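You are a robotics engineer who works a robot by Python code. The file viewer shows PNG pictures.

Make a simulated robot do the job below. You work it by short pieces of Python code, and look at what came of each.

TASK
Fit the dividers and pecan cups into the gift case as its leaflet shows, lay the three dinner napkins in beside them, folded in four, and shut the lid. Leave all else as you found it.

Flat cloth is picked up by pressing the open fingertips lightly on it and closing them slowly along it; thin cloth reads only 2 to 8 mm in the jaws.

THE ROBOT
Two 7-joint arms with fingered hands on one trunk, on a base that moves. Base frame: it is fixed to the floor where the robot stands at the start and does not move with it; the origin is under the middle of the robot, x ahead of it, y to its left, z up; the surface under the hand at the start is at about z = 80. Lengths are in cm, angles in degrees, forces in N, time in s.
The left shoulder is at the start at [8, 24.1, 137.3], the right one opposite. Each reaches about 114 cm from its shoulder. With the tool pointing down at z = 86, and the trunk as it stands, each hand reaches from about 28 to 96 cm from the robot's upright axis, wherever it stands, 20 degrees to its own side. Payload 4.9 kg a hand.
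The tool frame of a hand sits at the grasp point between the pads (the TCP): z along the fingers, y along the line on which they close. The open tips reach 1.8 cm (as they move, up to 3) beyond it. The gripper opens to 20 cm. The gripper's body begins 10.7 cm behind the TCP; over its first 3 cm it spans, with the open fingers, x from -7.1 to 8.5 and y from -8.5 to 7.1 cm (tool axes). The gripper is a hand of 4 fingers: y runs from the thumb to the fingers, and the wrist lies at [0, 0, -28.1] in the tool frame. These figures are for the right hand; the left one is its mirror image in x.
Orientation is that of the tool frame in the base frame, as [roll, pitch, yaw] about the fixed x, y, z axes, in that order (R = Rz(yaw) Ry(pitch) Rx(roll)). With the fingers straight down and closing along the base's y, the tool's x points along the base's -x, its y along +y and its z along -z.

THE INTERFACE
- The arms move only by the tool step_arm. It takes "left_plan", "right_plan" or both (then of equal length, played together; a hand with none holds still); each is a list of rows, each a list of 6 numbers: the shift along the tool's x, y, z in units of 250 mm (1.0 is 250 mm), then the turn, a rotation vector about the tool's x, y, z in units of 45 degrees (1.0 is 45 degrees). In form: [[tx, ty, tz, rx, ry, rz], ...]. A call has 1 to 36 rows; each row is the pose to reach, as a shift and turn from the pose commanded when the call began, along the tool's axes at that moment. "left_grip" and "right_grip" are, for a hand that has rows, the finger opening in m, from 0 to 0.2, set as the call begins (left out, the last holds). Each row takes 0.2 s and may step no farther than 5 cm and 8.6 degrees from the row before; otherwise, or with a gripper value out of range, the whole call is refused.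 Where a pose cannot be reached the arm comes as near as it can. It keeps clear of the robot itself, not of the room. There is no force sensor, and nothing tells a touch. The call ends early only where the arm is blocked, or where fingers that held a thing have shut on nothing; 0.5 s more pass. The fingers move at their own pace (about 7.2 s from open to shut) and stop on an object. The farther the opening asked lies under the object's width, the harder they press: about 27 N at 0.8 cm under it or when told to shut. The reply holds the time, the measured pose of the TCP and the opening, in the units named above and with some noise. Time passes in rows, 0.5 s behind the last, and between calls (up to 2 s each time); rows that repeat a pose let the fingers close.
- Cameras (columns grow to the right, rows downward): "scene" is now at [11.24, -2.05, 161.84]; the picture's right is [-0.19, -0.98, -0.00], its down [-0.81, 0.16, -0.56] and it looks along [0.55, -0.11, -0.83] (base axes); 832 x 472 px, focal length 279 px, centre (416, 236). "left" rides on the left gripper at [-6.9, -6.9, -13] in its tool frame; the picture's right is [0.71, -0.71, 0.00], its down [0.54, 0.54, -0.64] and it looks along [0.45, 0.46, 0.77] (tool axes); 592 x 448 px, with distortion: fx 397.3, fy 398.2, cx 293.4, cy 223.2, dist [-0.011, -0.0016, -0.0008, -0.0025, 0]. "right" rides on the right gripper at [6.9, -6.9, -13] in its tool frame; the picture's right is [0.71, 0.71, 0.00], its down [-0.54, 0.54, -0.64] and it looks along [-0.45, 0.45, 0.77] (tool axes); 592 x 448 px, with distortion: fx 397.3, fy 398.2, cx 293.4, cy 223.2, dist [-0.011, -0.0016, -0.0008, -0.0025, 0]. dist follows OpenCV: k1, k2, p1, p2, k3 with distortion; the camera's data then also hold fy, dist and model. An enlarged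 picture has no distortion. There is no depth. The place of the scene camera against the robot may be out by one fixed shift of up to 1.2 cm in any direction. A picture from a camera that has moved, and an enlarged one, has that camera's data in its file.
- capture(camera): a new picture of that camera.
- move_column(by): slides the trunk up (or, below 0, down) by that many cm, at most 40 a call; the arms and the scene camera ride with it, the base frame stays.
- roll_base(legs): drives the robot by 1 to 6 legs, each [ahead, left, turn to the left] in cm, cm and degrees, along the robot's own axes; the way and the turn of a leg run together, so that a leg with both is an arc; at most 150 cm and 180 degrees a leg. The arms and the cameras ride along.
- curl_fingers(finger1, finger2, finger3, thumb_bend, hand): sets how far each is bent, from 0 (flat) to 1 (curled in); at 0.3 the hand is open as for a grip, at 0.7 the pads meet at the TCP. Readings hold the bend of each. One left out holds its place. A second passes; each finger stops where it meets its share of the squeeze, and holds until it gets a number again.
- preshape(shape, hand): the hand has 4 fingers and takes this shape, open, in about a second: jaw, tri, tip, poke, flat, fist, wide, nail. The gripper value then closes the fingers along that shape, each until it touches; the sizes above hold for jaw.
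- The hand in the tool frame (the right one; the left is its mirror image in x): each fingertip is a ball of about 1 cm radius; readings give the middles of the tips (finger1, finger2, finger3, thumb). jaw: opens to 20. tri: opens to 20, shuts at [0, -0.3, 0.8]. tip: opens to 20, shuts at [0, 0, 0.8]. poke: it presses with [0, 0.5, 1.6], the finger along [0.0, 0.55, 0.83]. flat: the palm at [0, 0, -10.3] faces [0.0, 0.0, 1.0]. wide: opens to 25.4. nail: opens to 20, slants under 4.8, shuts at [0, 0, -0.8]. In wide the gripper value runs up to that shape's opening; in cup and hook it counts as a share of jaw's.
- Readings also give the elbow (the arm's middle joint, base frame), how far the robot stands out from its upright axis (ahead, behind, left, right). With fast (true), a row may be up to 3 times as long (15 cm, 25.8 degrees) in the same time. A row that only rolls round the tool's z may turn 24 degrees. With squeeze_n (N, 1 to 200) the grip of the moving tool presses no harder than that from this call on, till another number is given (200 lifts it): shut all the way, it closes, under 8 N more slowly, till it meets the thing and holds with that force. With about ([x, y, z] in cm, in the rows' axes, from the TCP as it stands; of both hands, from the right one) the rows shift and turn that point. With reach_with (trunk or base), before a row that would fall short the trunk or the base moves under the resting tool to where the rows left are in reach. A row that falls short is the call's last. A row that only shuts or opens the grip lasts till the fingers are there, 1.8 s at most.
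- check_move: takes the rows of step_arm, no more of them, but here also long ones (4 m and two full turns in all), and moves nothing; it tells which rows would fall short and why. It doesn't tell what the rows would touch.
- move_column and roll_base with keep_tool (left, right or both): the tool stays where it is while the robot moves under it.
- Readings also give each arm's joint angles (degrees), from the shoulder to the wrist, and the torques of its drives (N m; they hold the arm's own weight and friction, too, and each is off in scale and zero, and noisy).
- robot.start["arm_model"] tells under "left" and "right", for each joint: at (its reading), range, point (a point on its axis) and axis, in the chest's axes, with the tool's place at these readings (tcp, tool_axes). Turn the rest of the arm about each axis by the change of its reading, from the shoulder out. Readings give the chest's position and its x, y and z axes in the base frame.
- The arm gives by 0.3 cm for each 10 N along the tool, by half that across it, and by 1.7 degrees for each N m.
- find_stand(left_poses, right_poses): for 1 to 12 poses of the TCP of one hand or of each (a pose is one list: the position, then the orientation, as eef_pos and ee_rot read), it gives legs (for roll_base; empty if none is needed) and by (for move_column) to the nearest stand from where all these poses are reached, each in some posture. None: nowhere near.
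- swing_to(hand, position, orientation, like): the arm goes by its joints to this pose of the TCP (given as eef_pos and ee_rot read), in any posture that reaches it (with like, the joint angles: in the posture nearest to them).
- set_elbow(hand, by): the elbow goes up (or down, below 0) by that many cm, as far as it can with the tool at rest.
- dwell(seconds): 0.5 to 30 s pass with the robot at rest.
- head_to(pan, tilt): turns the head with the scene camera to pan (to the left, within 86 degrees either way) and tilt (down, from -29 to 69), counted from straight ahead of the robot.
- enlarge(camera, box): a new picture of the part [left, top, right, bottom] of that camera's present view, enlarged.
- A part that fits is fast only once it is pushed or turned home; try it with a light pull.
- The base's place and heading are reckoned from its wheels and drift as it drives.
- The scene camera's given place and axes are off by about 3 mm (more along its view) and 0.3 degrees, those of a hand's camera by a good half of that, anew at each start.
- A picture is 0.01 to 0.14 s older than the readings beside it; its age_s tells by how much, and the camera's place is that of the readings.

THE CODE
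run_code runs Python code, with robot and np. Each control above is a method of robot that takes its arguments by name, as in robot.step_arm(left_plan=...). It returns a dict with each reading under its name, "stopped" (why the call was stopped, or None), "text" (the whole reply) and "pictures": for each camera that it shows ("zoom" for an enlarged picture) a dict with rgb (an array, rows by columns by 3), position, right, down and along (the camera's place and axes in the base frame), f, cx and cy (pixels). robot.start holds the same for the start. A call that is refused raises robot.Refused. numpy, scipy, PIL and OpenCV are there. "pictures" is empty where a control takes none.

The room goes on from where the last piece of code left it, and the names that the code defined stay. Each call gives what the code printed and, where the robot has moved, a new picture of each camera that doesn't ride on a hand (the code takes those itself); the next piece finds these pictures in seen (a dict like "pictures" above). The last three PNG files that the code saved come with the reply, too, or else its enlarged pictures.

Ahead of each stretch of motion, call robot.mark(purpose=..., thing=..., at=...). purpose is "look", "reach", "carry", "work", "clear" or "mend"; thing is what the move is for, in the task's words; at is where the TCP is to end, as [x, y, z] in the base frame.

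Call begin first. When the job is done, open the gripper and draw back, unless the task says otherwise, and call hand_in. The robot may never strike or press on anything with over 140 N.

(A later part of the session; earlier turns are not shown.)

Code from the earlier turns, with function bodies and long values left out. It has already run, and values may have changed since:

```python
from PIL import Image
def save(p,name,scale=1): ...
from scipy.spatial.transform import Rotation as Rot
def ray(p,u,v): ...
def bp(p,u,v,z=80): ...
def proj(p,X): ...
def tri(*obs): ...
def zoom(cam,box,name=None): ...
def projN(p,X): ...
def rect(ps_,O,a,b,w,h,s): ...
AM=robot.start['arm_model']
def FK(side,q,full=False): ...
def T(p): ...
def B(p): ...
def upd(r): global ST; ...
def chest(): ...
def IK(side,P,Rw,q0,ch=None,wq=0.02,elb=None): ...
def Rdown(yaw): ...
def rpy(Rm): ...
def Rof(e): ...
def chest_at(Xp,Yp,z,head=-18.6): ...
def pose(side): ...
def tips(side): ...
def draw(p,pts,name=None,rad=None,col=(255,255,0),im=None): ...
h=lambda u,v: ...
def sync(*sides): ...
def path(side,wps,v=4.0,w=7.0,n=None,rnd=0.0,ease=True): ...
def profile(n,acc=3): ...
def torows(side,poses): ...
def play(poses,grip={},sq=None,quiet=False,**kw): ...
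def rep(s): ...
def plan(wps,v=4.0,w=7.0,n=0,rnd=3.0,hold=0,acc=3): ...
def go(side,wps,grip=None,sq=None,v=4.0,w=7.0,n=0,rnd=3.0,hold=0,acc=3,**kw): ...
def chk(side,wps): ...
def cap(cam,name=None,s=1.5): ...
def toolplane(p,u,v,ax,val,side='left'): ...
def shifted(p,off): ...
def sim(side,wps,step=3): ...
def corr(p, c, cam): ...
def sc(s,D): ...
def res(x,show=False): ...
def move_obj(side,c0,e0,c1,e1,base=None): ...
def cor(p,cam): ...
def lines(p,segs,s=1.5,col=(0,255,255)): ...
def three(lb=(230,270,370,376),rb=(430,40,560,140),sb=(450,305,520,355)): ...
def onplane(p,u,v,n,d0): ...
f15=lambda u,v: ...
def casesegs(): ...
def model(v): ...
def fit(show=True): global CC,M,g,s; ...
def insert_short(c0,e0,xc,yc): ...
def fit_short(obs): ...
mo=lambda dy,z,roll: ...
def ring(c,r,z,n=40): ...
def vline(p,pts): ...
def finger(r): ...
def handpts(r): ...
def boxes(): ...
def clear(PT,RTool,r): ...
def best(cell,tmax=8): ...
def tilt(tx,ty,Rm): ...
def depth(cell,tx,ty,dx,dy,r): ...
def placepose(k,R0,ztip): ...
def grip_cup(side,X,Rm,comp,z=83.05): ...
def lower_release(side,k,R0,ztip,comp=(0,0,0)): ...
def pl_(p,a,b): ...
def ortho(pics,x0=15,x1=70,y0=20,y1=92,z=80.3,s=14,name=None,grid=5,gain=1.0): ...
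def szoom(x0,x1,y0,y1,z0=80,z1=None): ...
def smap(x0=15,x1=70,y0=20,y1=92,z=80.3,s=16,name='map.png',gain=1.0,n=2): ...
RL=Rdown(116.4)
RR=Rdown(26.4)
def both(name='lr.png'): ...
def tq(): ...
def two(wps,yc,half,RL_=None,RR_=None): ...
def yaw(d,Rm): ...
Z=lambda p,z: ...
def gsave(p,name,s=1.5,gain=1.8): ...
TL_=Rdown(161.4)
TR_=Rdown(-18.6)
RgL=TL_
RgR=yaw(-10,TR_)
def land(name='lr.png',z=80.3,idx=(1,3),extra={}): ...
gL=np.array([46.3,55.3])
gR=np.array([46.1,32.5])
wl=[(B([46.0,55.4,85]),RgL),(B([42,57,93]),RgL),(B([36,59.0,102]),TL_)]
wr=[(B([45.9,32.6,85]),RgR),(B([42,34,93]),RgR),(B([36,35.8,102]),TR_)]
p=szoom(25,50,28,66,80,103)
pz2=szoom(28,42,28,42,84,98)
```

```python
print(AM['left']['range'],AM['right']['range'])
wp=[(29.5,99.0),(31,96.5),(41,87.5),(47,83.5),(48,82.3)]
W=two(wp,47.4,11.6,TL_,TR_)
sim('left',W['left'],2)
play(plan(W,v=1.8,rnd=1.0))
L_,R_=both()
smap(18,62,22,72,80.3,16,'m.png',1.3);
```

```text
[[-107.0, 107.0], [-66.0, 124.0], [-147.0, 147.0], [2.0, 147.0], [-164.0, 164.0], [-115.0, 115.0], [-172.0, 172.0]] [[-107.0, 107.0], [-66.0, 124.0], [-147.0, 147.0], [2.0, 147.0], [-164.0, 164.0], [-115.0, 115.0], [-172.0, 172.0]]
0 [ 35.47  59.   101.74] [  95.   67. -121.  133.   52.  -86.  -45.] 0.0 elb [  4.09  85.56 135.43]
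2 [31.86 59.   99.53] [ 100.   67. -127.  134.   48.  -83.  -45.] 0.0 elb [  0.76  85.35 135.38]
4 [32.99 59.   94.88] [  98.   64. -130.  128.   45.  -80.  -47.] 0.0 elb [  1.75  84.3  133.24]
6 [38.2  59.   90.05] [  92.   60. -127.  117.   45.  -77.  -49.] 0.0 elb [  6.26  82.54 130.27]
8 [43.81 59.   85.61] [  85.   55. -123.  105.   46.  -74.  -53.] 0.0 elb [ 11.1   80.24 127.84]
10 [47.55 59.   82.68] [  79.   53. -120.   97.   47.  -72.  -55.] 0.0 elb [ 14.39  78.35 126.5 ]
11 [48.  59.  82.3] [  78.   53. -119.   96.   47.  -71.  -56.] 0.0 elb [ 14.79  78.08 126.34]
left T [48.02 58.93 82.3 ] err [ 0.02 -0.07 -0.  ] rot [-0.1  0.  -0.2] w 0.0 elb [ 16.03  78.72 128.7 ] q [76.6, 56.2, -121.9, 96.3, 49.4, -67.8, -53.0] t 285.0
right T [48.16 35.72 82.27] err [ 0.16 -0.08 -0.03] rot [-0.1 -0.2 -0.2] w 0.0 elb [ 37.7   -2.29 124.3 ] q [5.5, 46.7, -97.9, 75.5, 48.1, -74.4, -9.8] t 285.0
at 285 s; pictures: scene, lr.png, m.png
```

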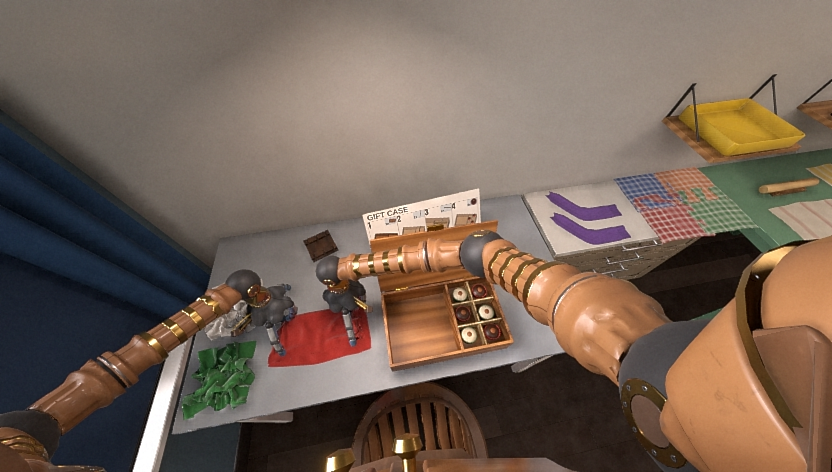

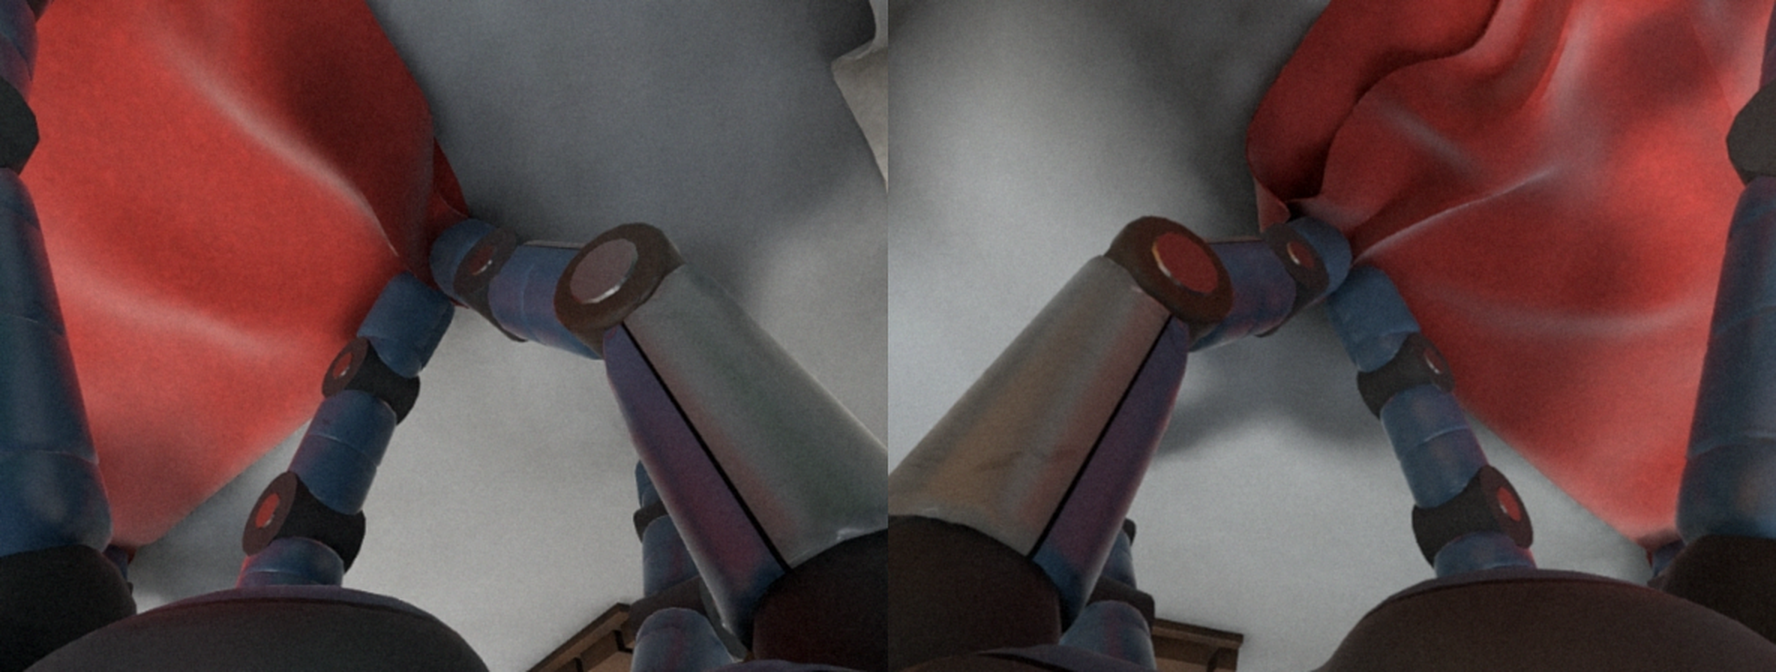

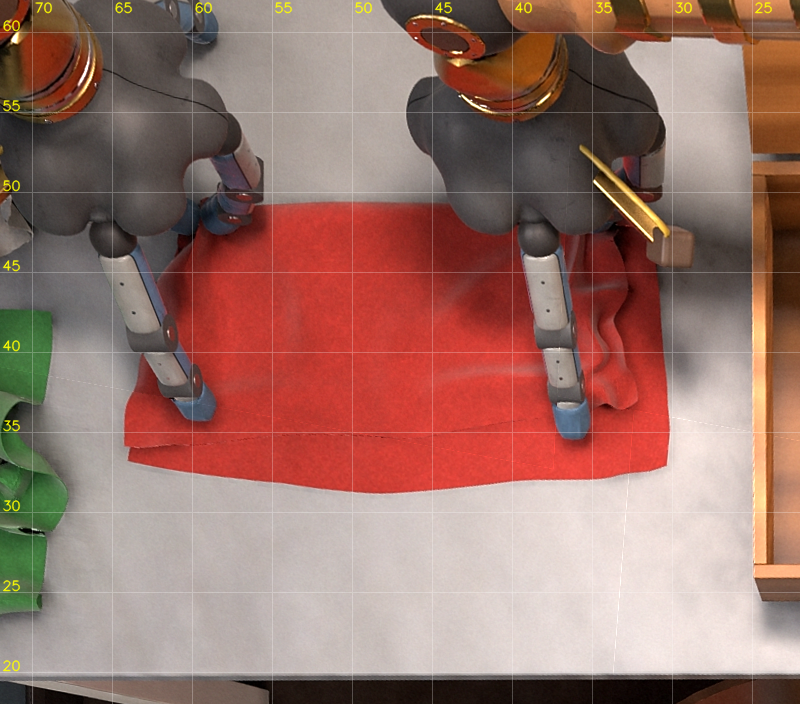

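```python
n_=9; pl=[];pr=[]
for i in range(n_):
    f_=min(1,(i+1)/6); zz=[82.15,82.1,82.1,82.1,82.15,82.3,82.8,84,85.5][i]
    pl.append((B([48,59.0+1.5*f_,zz]),TL_)); pr.append((B([48,35.8-1.5*f_,zz]),TR_))
play({'left':pl,'right':pr},{'left':3.2,'right':3.2})
L_,R_=both()
smap(18,62,22,72,80.3,16,'m.png',1.3);
```

```text
left T [47.99 60.44 85.46] err [-0.01 -0.06 -0.04] rot [-0.1  0.  -0.2] w 3.3 elb [ 15.3   80.27 130.5 ] q [78.3, 58.8, -120.9, 99.8, 51.3, -69.6, -53.4] t 287.2
right T [48.14 34.23 85.47] err [ 0.14 -0.07 -0.03] rot [-0.1 -0.3 -0.3] w 3.15 elb [ 38.44  -4.79 125.1 ] q [9.7, 48.1, -99.1, 82.1, 48.2, -77.8, -8.5] t 287.2
at 287 s; pictures: scene, lr.png, m.png
```

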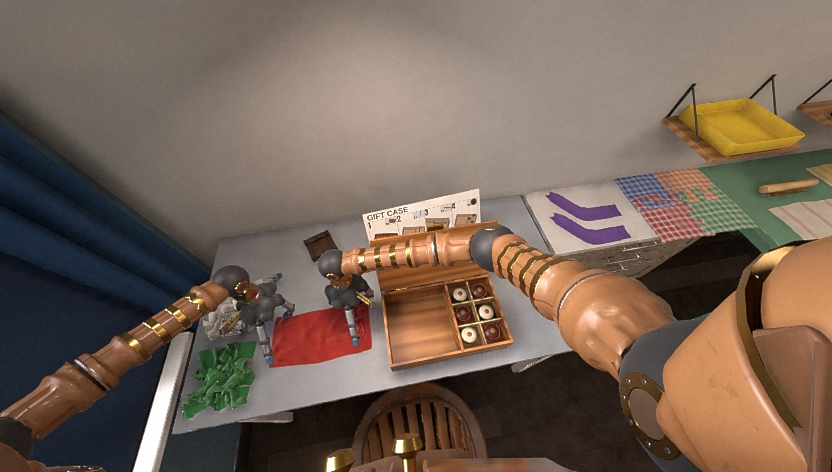

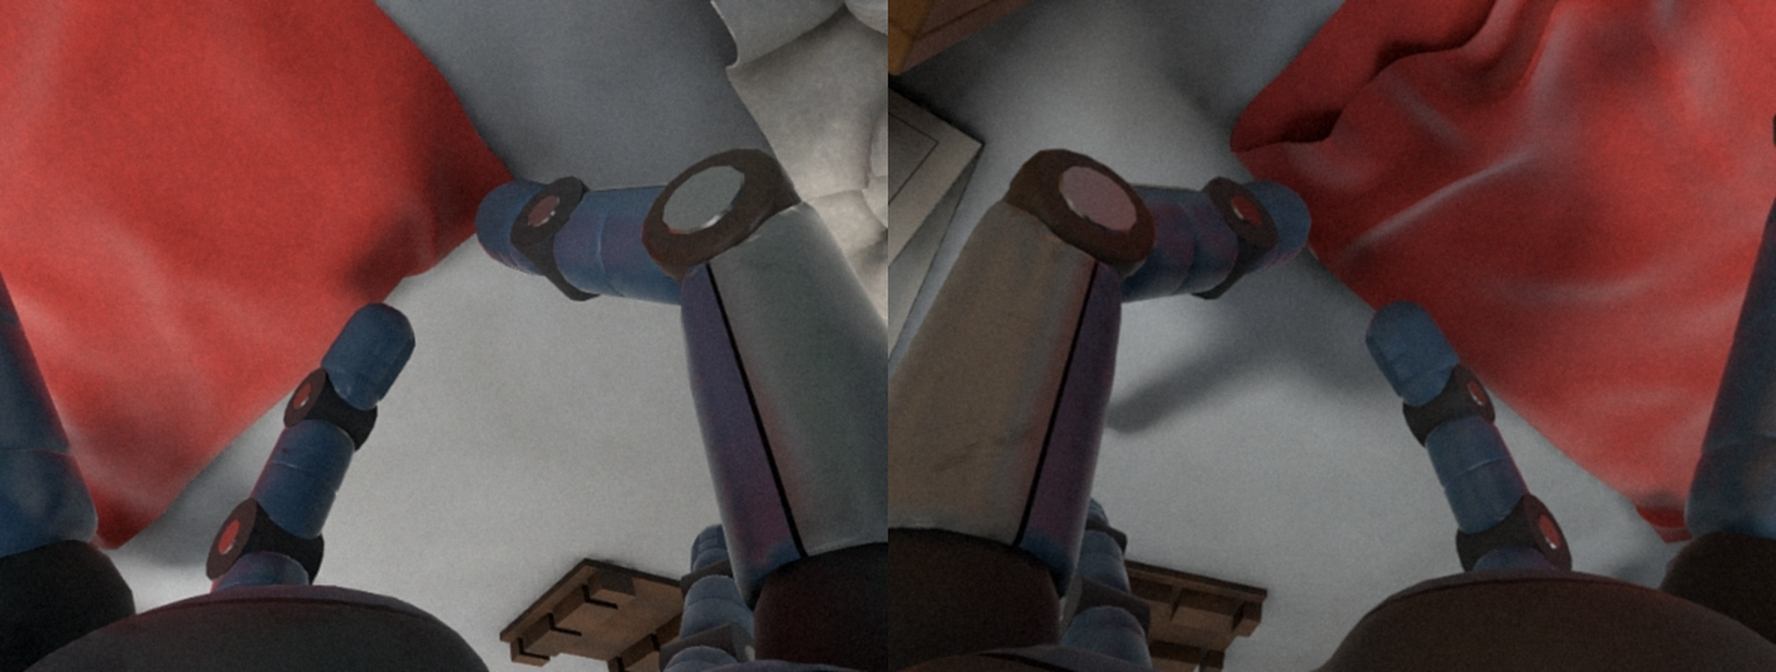

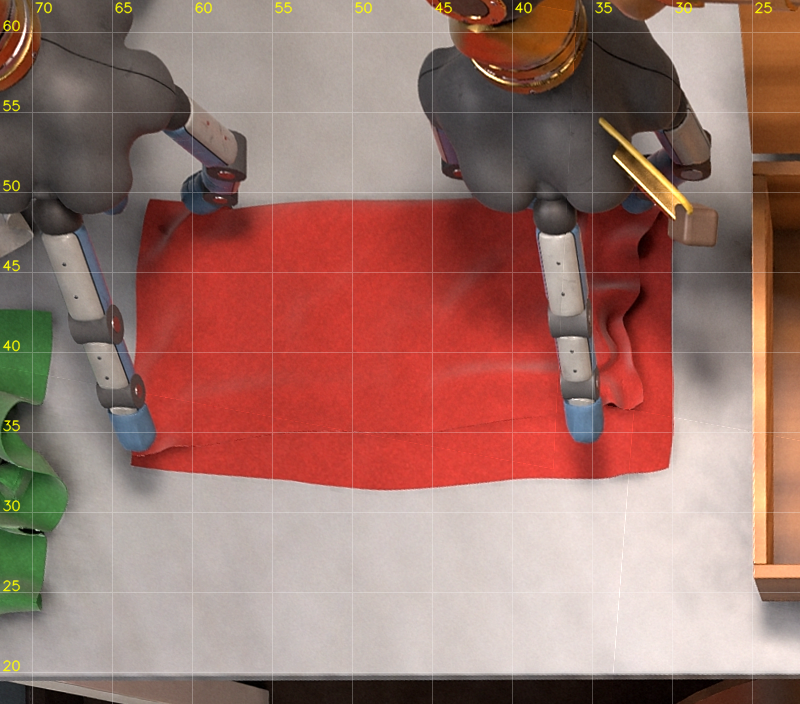

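```python
robot.mark(purpose='mend',thing='red napkin',at=list(B([37.8,33.8,82.2])))
Rk=yaw(30,TR_)
go('right',[(B([38.0,34.0,86]),Rk)],v=2.5,w=8)
L_,R_=land()
ps=szoom(30,44,27,41,80,83); Image.fromarray(ps['rgb']).save('z2.png')
```

```text
right T [38.14 33.95 85.98] err [ 0.14 -0.05 -0.02] rot [ 0.08 -0.53 -0.2 ] w 3.15 elb [ 38.91  -6.21 125.7 ] q [11.6, 50.2, -110.4, 95.0, 46.7, -77.7, -23.3] t 289.1
at 289 s; pictures: scene, lr.png, z2.png
```

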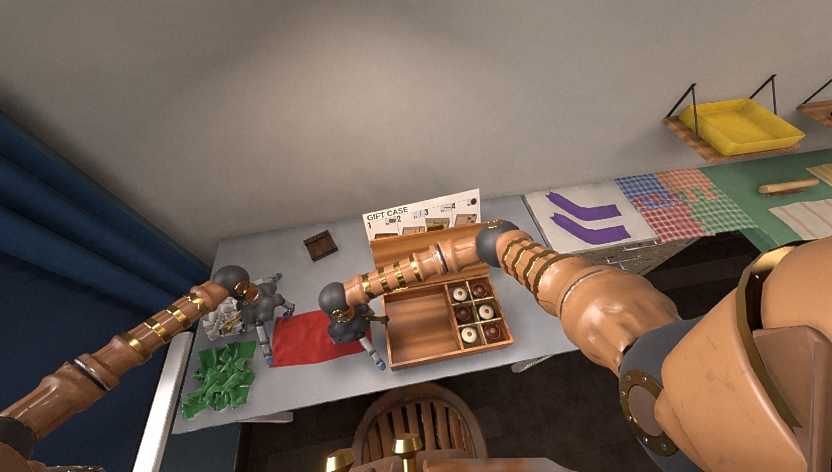

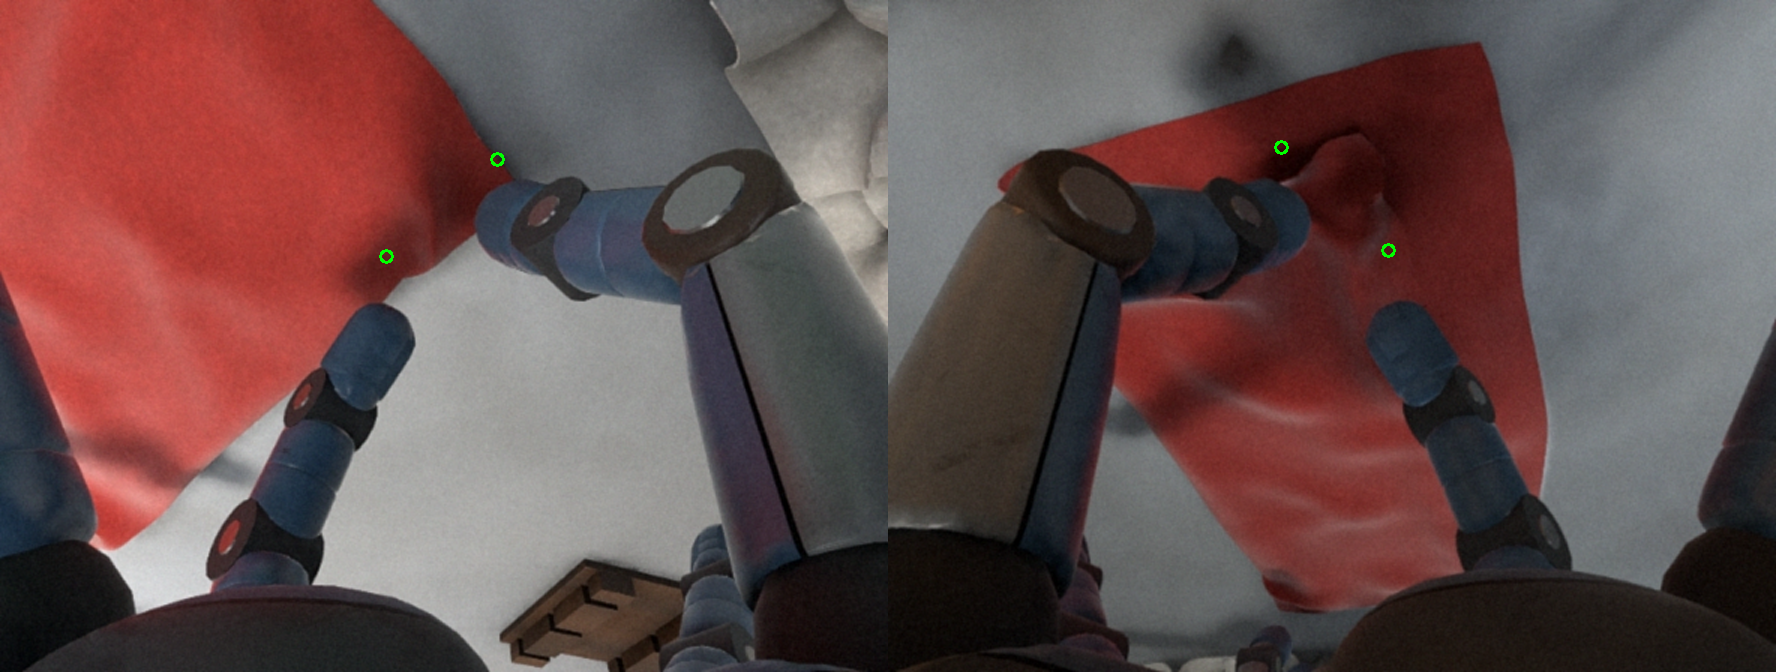

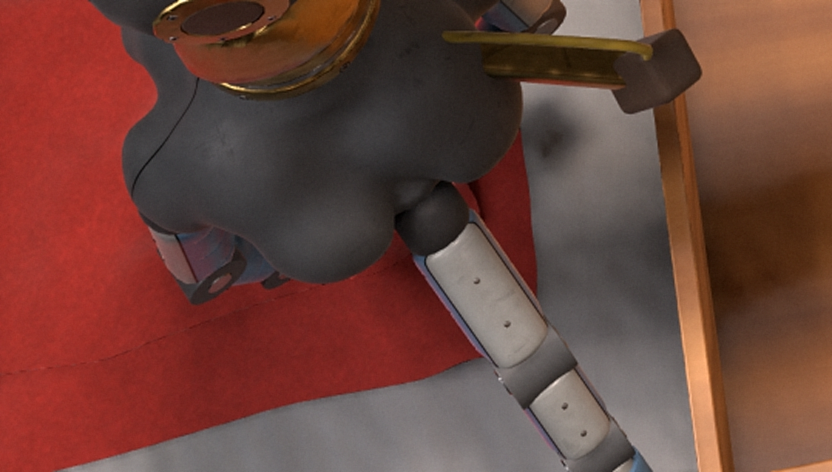

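```python
gk=np.array([37.8,33.8])
go('right',[(Z(gk,82.2),Rk)],v=1.3,acc=2)
go('right',[(Z(gk,82.25),Rk)],n=6,grip=0,sq=10)
go('right',[(Z(gk+[-0.8,-0.4],83.0),Rk),(Z(gk+[-3.6,-1.8],82.9),Rk)],v=0.9,acc=2,rnd=0.5)
L_,R_=both()
smap(18,62,22,72,80.3,16,'m.png',1.3);
```

```text
right T [37.95 33.77 82.14] err [ 0.15 -0.03 -0.06] rot [-0.07 -0.27 -0.2 ] w 3.15 elb [ 37.65  -5.58 124.3 ] q [10.8, 47.8, -111.3, 90.1, 45.3, -74.4, -25.0] t 290.6
right T [38.05 33.8  82.34] err [0.25 0.   0.09] rot [ 0.01 -0.22 -0.2 ] w 0.0 elb [ 37.74  -5.55 124.3 ] q [10.9, 48.0, -111.2, 90.3, 45.4, -74.4, -25.0] t 293.5
right T [34.35 32.01 82.91] err [0.15 0.01 0.01] rot [ 0.06 -0.31 -0.2 ] w 0.0 elb [ 37.15  -7.55 124.  ] q [14.3, 47.5, -115.5, 96.4, 42.8, -76.0, -20.7] t 295.2
at 295 s; pictures: scene, lr.png, m.png
```

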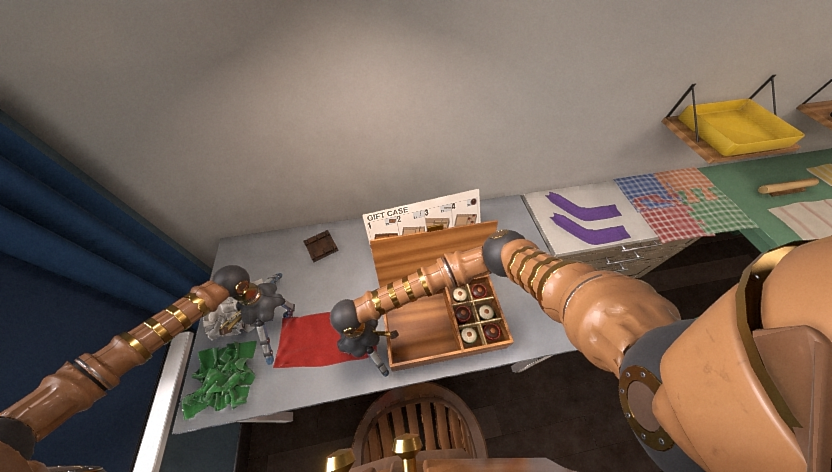

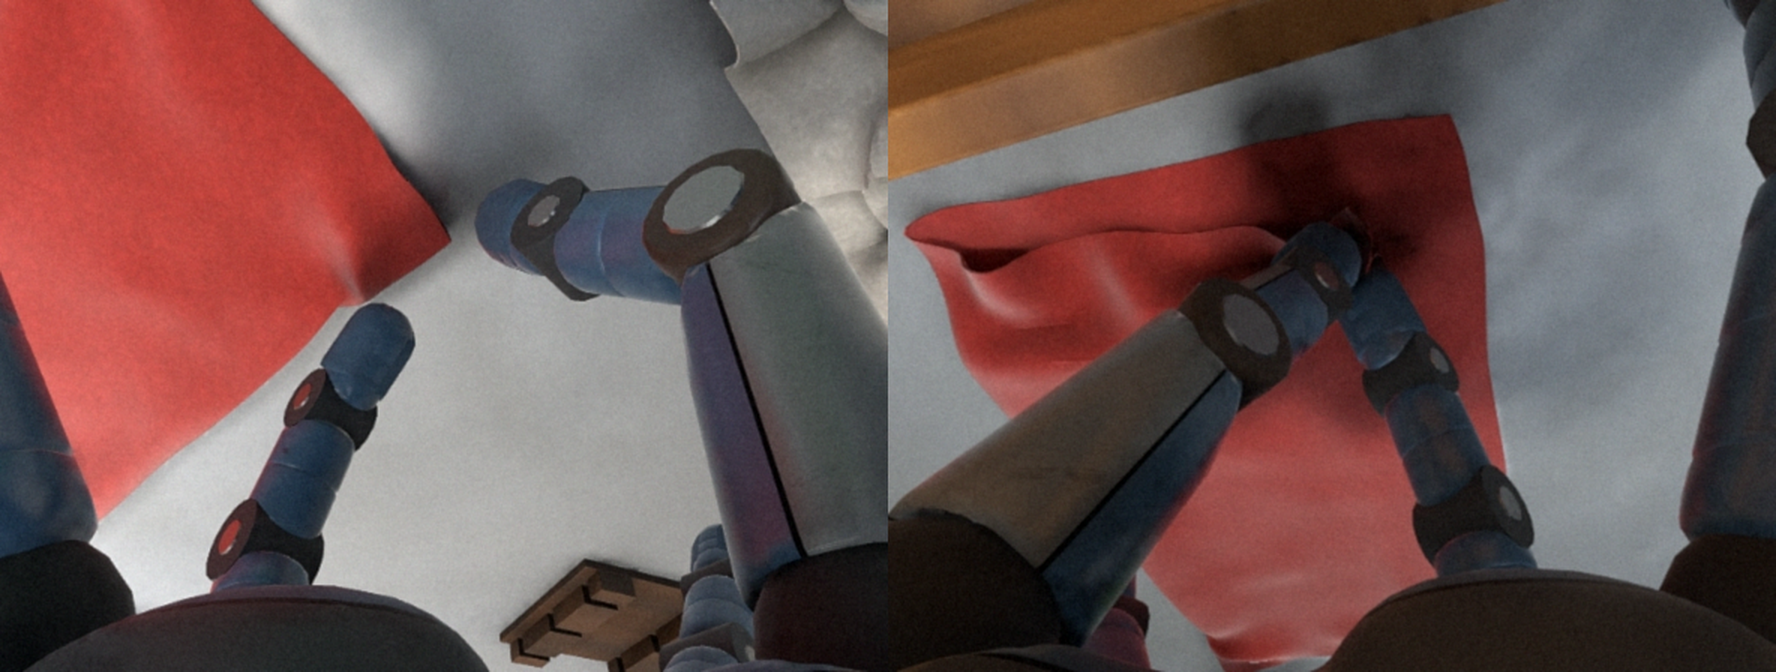

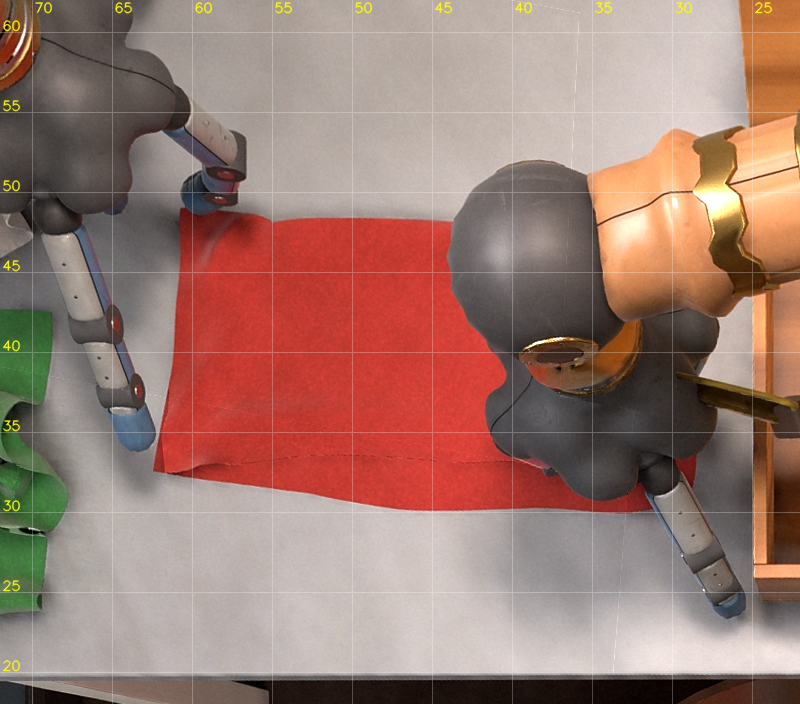

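```python
print('bottom corner',T(bp(R_,*f15(1450-888,116),80.2)),'crease end',T(bp(R_,*f15(905-888,232),80.5)),'top tip',T(bp(R_,*f15(1348-888,207),82)))
ortho([R_],24,54,22,52,80.3,24,'m.png',gain=1.6);
```

```text
bottom corner [30.5  28.88 80.2 ] crease end [46.57 28.   80.5 ] top tip [33.54 29.82 82.  ]
at 295 s; pictures: m.png
```

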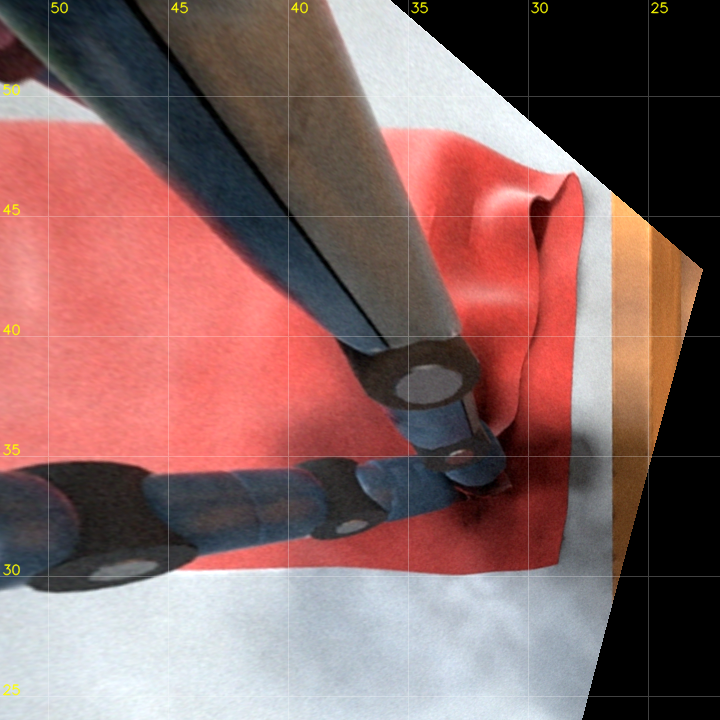

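```python
def tx(Rm,ax,deg): 
    e=np.zeros(3); e[ax]=np.radians(deg); return Rm@Rot.from_rotvec(e).as_matrix()
Rk2=tx(Rk,0,14)
print('tool z in table',T(Rk2[:,2]))
if T(Rk2[:,2])[1]>0: Rk2=tx(Rk,0,-14); print('tool z in table',T(Rk2[:,2]))
go('right',[(B([36.0,33.0,86]),Rk),(B([36.5,33.2,90]),Rk2),(B([33.0,31.8,88]),Rk2),(B([31.5,31.0,84.5]),Rk2),(B([31.3,31.0,82.8]),Rk2)],v=1.8,rnd=1)
L_,R_=both()
ortho([R_],24,54,22,52,80.3,24,'m2.png',gain=1.6);
smap(18,62,22,72,80.3,16,'m.png',1.3);
```

```text
tool z in table [ 0.12 -0.21 -0.97]
right T [31.46 31.01 82.72] err [ 0.16  0.01 -0.08] rot [-0.17 -0.1  -0.3 ] w 0.0 elb [ 37.07  -1.35 123.7 ] q [3.2, 47.2, -114.9, 94.2, 40.4, -88.8, -11.2] t 298.2
at 298 s; pictures: scene, lr.png, m2.png, m.png
```

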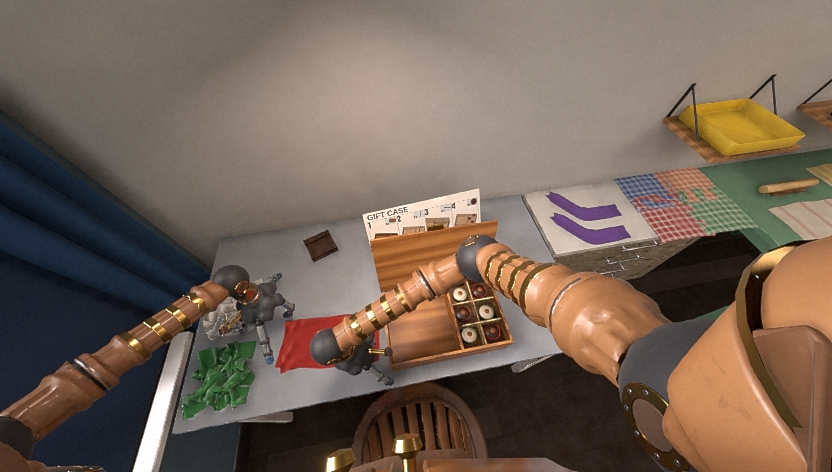

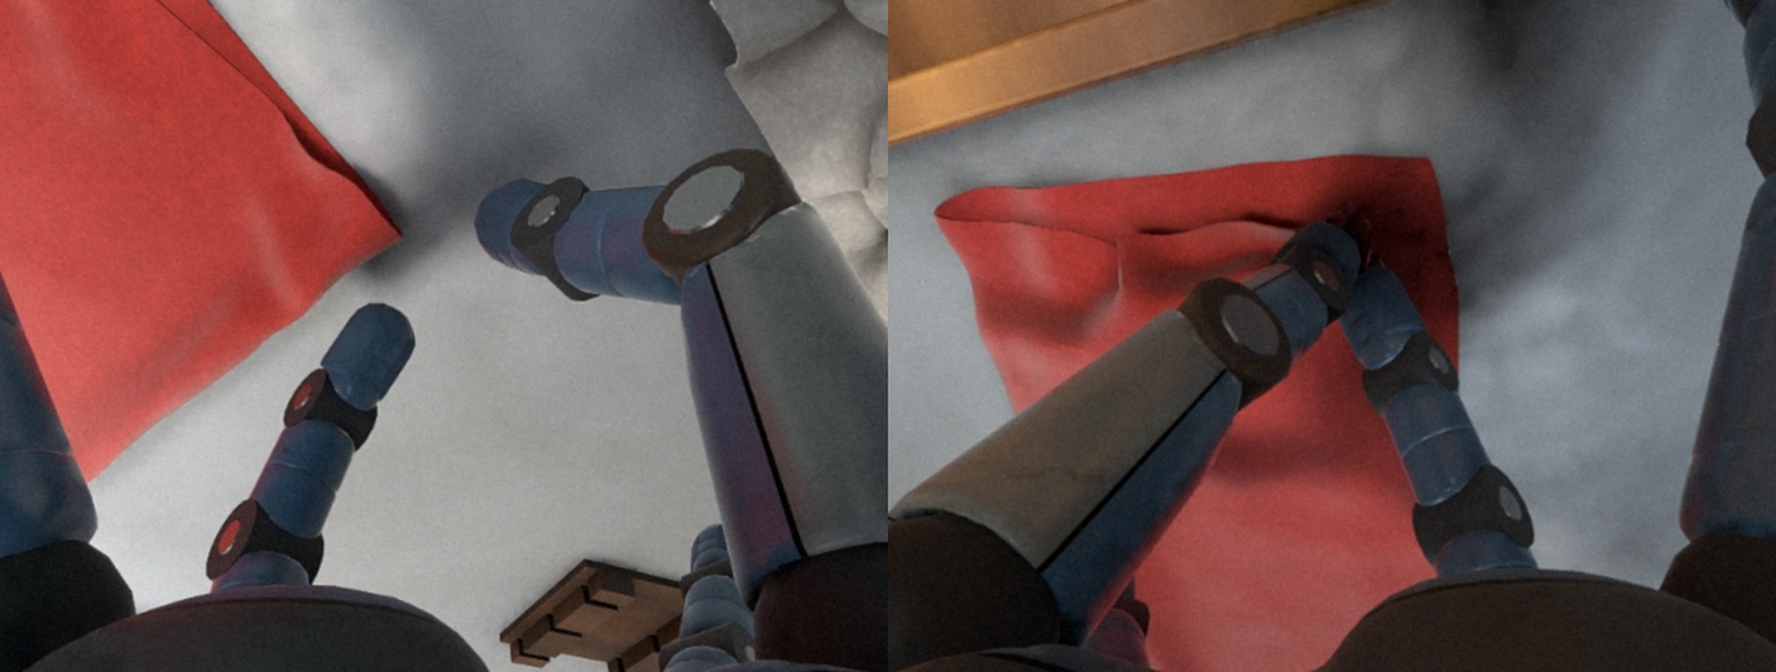

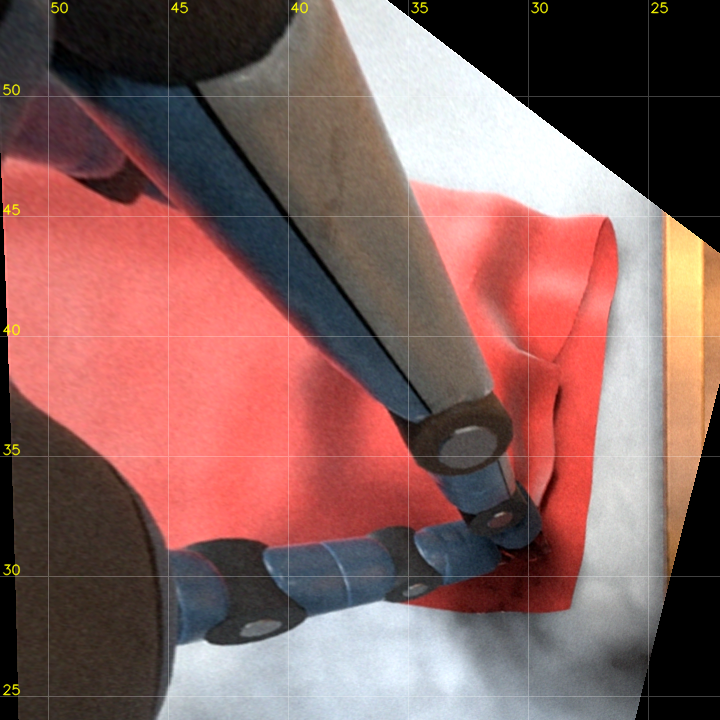

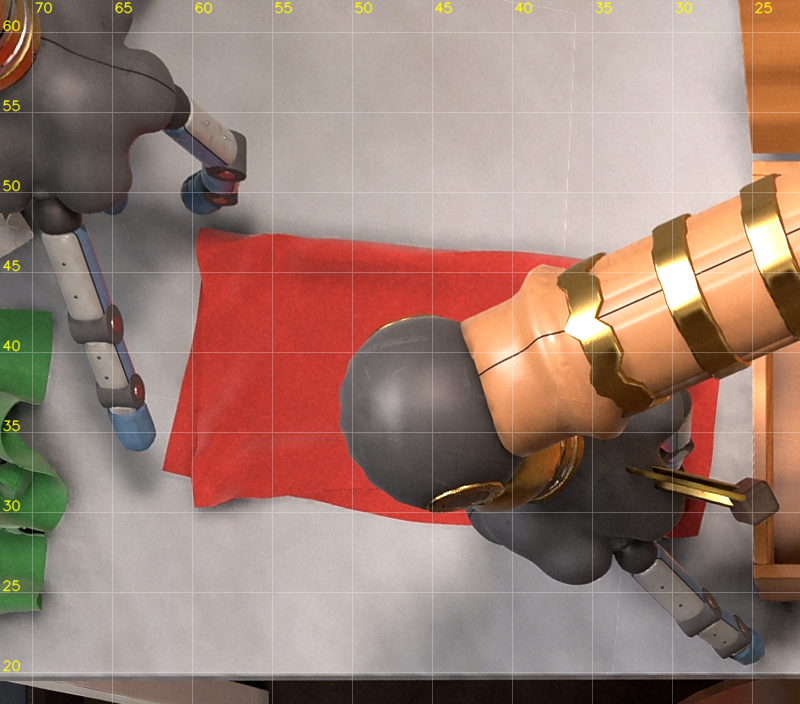

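```python
robot.mark(purpose='clear',thing='red napkin',at=list(B([29.5,38,92])))
P0=B([31.3,31.0,82.8])
play({'right':[(P0,Rk2)]*3+[(B([31.3,31.2,83.4]),Rk2),(B([31.2,31.8,85]),Rk2)]},{'right':2.2})
robot.mark(purpose='reach',thing='red napkin',at=list(B([29.5,44.5,82])))
play(plan({'right':[(B([30.5,35,90]),Rk),(B([29.0,39,92]),RR)],'left':[(B([50,56,90]),yaw(-20,TL_)),(B([51,52,91]),RL)]},v=3.5,w=8,acc=2))
for s_ in ('left','right'):
    upd(robot.preshape(shape='jaw',hand=s_))
sync('left','right'); rep('left'); rep('right')
L_,R_=both()
smap(18,62,22,72,80.3,16,'m.png',1.3);
ortho([L_,R_],18,62,22,72,80.3,16,'m2.png',gain=1.4);
```

```text
right T [31.36 31.82 85.  ] err [0.16 0.02 0.  ] rot [-0.04 -0.14 -0.3 ] w 2.13 elb [ 37.76  -0.9  124.5 ] q [2.4, 48.4, -113.6, 96.3, 41.9, -90.8, -10.2] t 300.3
right T [29.18 38.98 91.95] err [ 0.18 -0.02 -0.05] rot [ 0.   -0.28 -0.  ] w 2.13 elb [ 40.16  -0.52 127.2 ] q [1.9, 52.6, -108.6, 103.4, 48.8, -84.0, -24.2] t 302.3
left T [50.97 51.98 90.97] err [-0.03 -0.02 -0.03] rot [0.21 0.21 0.1 ] w 3.3 elb [ 24.82  79.57 135.9 ] q [64.5, 66.9, -120.9, 105.3, 57.3, -69.6, -82.2] t 302.3
left T [50.97 51.97 90.96] err [0. 0. 0.] rot [0. 0. 0.] w 19.98 elb [ 24.82  79.57 135.9 ] q [64.5, 66.9, -120.9, 105.3, 57.3, -69.6, -82.1] t 304.1
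right T [29.16 39.   91.9 ] err [0. 0. 0.] rot [0. 0. 0.] w 18.93 elb [ 40.13  -0.42 127.2 ] q [1.8, 52.6, -108.6, 103.3, 48.7, -84.0, -24.1] t 304.1
at 304 s; pictures: scene, lr.png, m.png, m2.png
```

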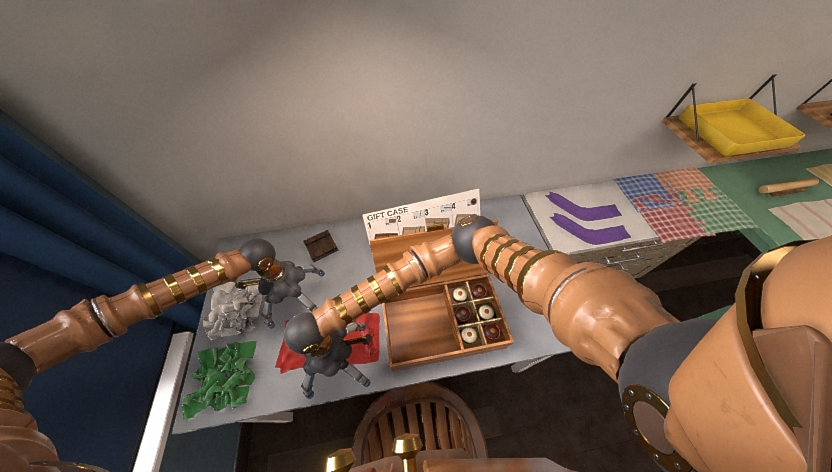

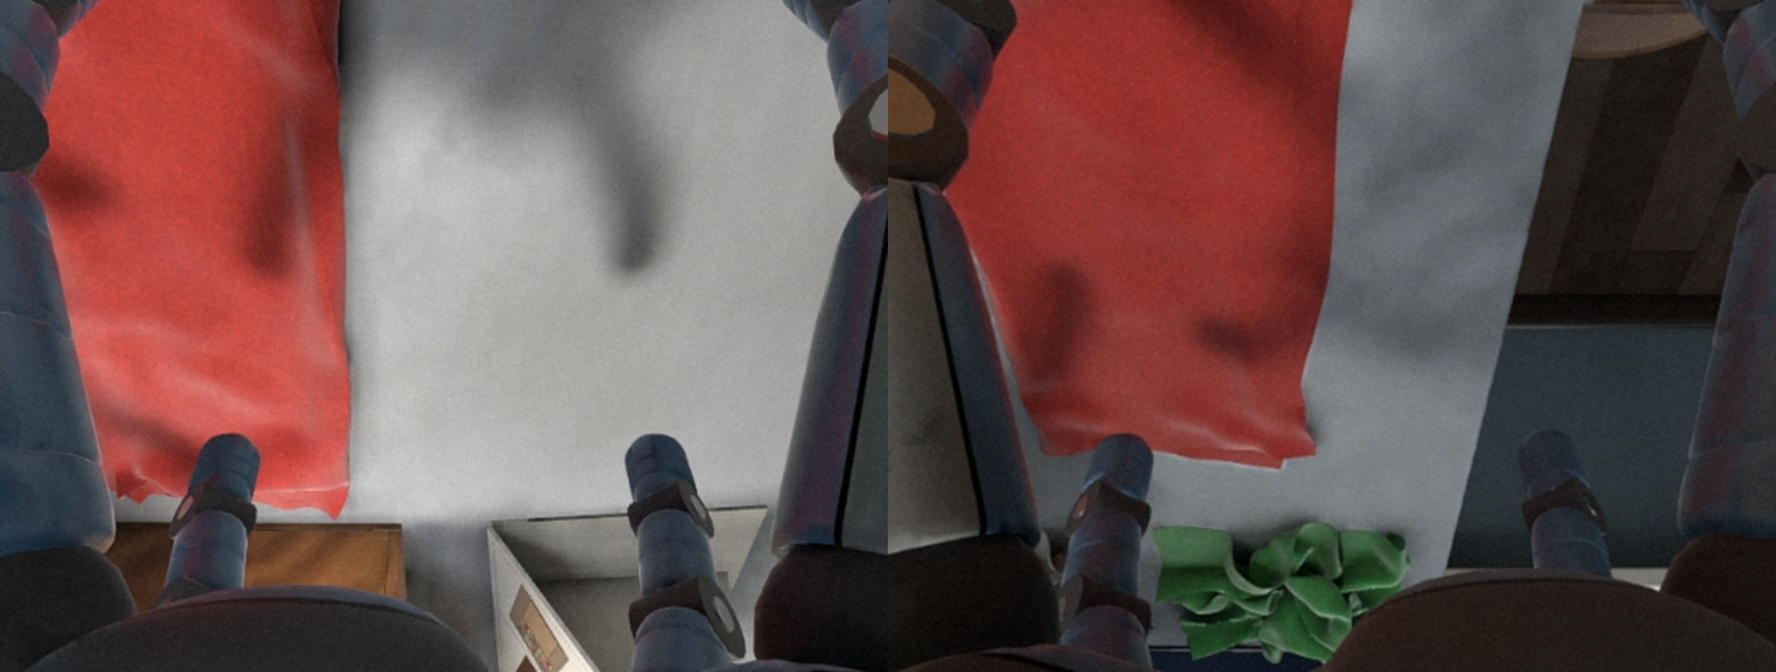

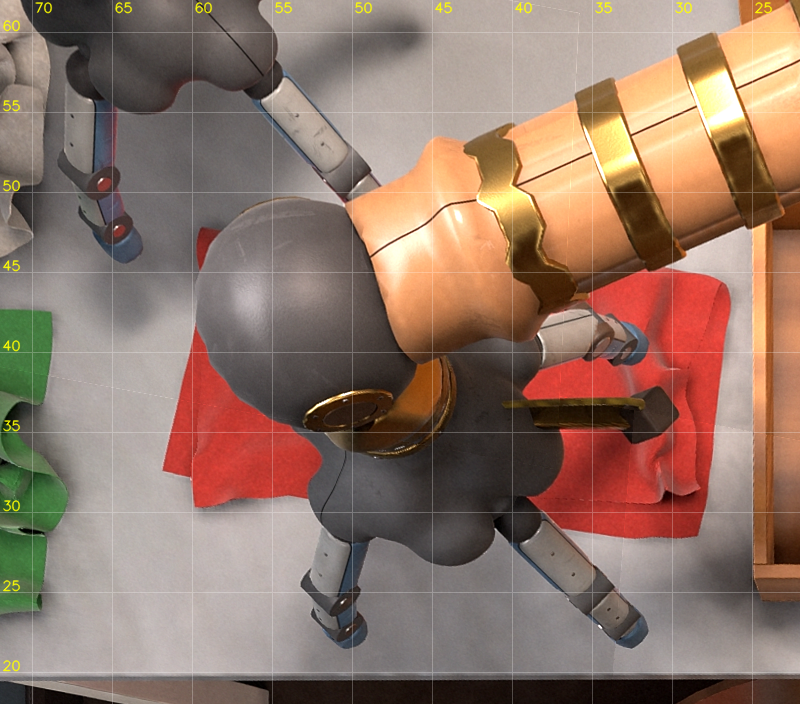

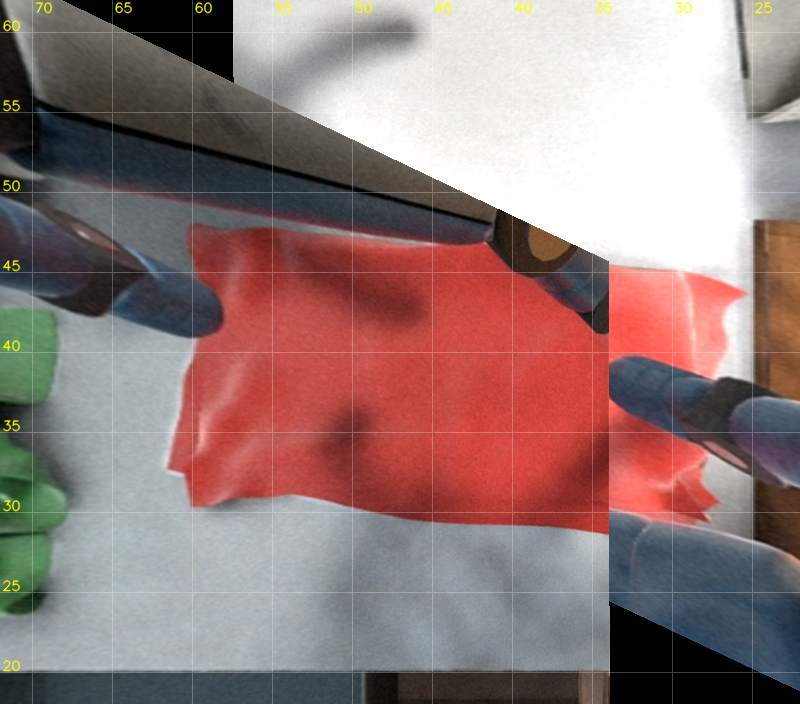

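```python
aS=-5
RLs=yaw(aS,RL); RRs=yaw(aS,RR); dS=np.array([np.cos(np.radians(aS)),np.sin(np.radians(aS))])
cF=np.array([47.5,43.05]); cN=np.array([29.6,44.65])
play(plan({'left':[(Z(cF+[1.5,3],89),RLs),(Z(cF,85),RLs)],'right':[(Z(cN+[-0.5,-1.5],89),RRs),(Z(cN,85),RRs)]},n=24,acc=4),{'left':6,'right':6})
L_,R_=land(idx=(0,1,2,3))
def chk2(W,**k):
    pp=plan(W,**k); n=len(pp['left'])
    ii=np.linspace(0,n-1,min(n,36)).astype(int)
    print(robot.check_move(**{s+'_plan':torows(s,[pp[s][i] for i in ii]) for s in pp})['text'])
def pair(pts,sep,ang=0,tl=0,RLb=None,RRb=None):
    # left far, right near; pts = (X',Y',z[,ang]) of the middle
    W={'left':[],'right':[]}
    for q in pts:
        a_=q[3] if len(q)>3 else ang; dd=np.array([np.cos(np.radians(a_)),np.sin(np.radians(a_)),0]); t_=q[4] if len(q)>4 else (0,0)
        W['left'].append((B(np.array(q[:3])+dd*sep/2),tilt(t_[0],t_[1],yaw(a_,RL))))
        W['right'].append((B(np.array(q[:3])-dd*sep/2),tilt(t_[0],t_[1],yaw(a_,RR))))
    return W
W=pair([(38.5,43.85,82,-5),(38.5,43.85,90,-5),(37,42,99,0),(35.6,27,92,0),(35.6,15,91,0),(35.6,4.8,89,0)],14.4)
chk2(W); sim('left',W['left']); sim('right',W['right'])
```

```text
left T [47.5  43.03 85.03] err [-0.   -0.02  0.03] rot [-0.42  0.04 -0.1 ] w 6.0 elb [ 26.85  74.77 130.8 ] q [58.3, 59.6, -124.9, 103.6, 49.2, -68.5, -77.8] t 309.4
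right T [29.63 44.67 85.02] err [0.03 0.02 0.02] rot [-0.27  0.17 -0.2 ] w 6.03 elb [ 36.7    5.39 124.6 ] q [-8.3, 47.7, -103.0, 86.3, 47.5, -78.1, -24.7] t 309.4
every row is in reach
left fingertips at the last pose, as now bent (base frame): [[40.2, -5.5, 88.4], [38.4, -10.9, 88.4], [43.7, -12.6, 88.4], [45.5, -7.3, 88.4]]
right fingertips at the last pose, as now bent (base frame): [[24.7, -6.2, 88.2], [26.6, -0.9, 88.2], [31.9, -2.7, 88.2], [30.1, -8.1, 88.2]]
0 [47.24 43.07 84.74] [  58.   59. -125.  103.   49.  -69.  -77.] 0.0 elb [ 27.23  74.99 130.17]
3 [45.59 43.15 88.46] [  60.   62. -125.  110.   49.  -72.  -75.] 0.0 elb [ 26.6   76.73 131.78]
6 [44.15 40.39 97.53] [  59.   64. -119.  121.   53.  -82.  -64.] 0.0 elb [ 27.61  77.51 133.9 ]
9 [43.11 30.11 93.52] [  47.   56. -117.  115.   48.  -84.  -57.] 0.0 elb [ 31.75  69.38 128.65]
12 [42.8  18.54 91.28] [  30.   50. -110.  105.   46.  -86.  -51.] 0.0 elb [ 35.22  58.91 125.2 ]
15 [42.8   7.41 89.51] [  12.   47. -100.   92.   47.  -84.  -49.] 0.0 elb [ 37.27  47.95 124.38]
17 [42.8  4.8 89. ] [  7.  47. -98.  89.  47. -84. -48.] 0.0 elb [ 37.48  45.27 124.48]
0 [29.85 44.63 84.74] [  -7.   48. -103.   86.   47.  -77.  -25.] 0.0 elb [ 36.88   5.49 124.65]
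3 [31.22 44.32 88.53] [  -5.   50. -103.   91.   49.  -81.  -25.] 0.0 elb [ 38.44   4.58 126.08]
6 [29.77 40.56 97.54] [   1.   55. -103.  107.   53.  -89.  -24.] 0.0 elb [ 41.42   0.89 129.01]
9 [28.71 30.19 93.56] [  16.   55. -117.  116.   47.  -84.  -24.] 0.0 elb [ 40.68  -8.95 128.43]
12 [28.4  18.59 91.28] [  31.   61. -132.  124.   42.  -77.  -25.] 0.0 elb [ 39.41 -19.55 131.41]
15 [28.4   7.42 89.51] [  44.   69. -144.  127.   36.  -68.  -28.] 0.0 elb [ 36.66 -28.71 136.23]
17 [28.4  4.8 89. ] [  46.   70. -146.  128.   35.  -65.  -29.] 0.0 elb [ 35.78 -30.58 137.44]
at 309 s; pictures: scene, lr.png
```

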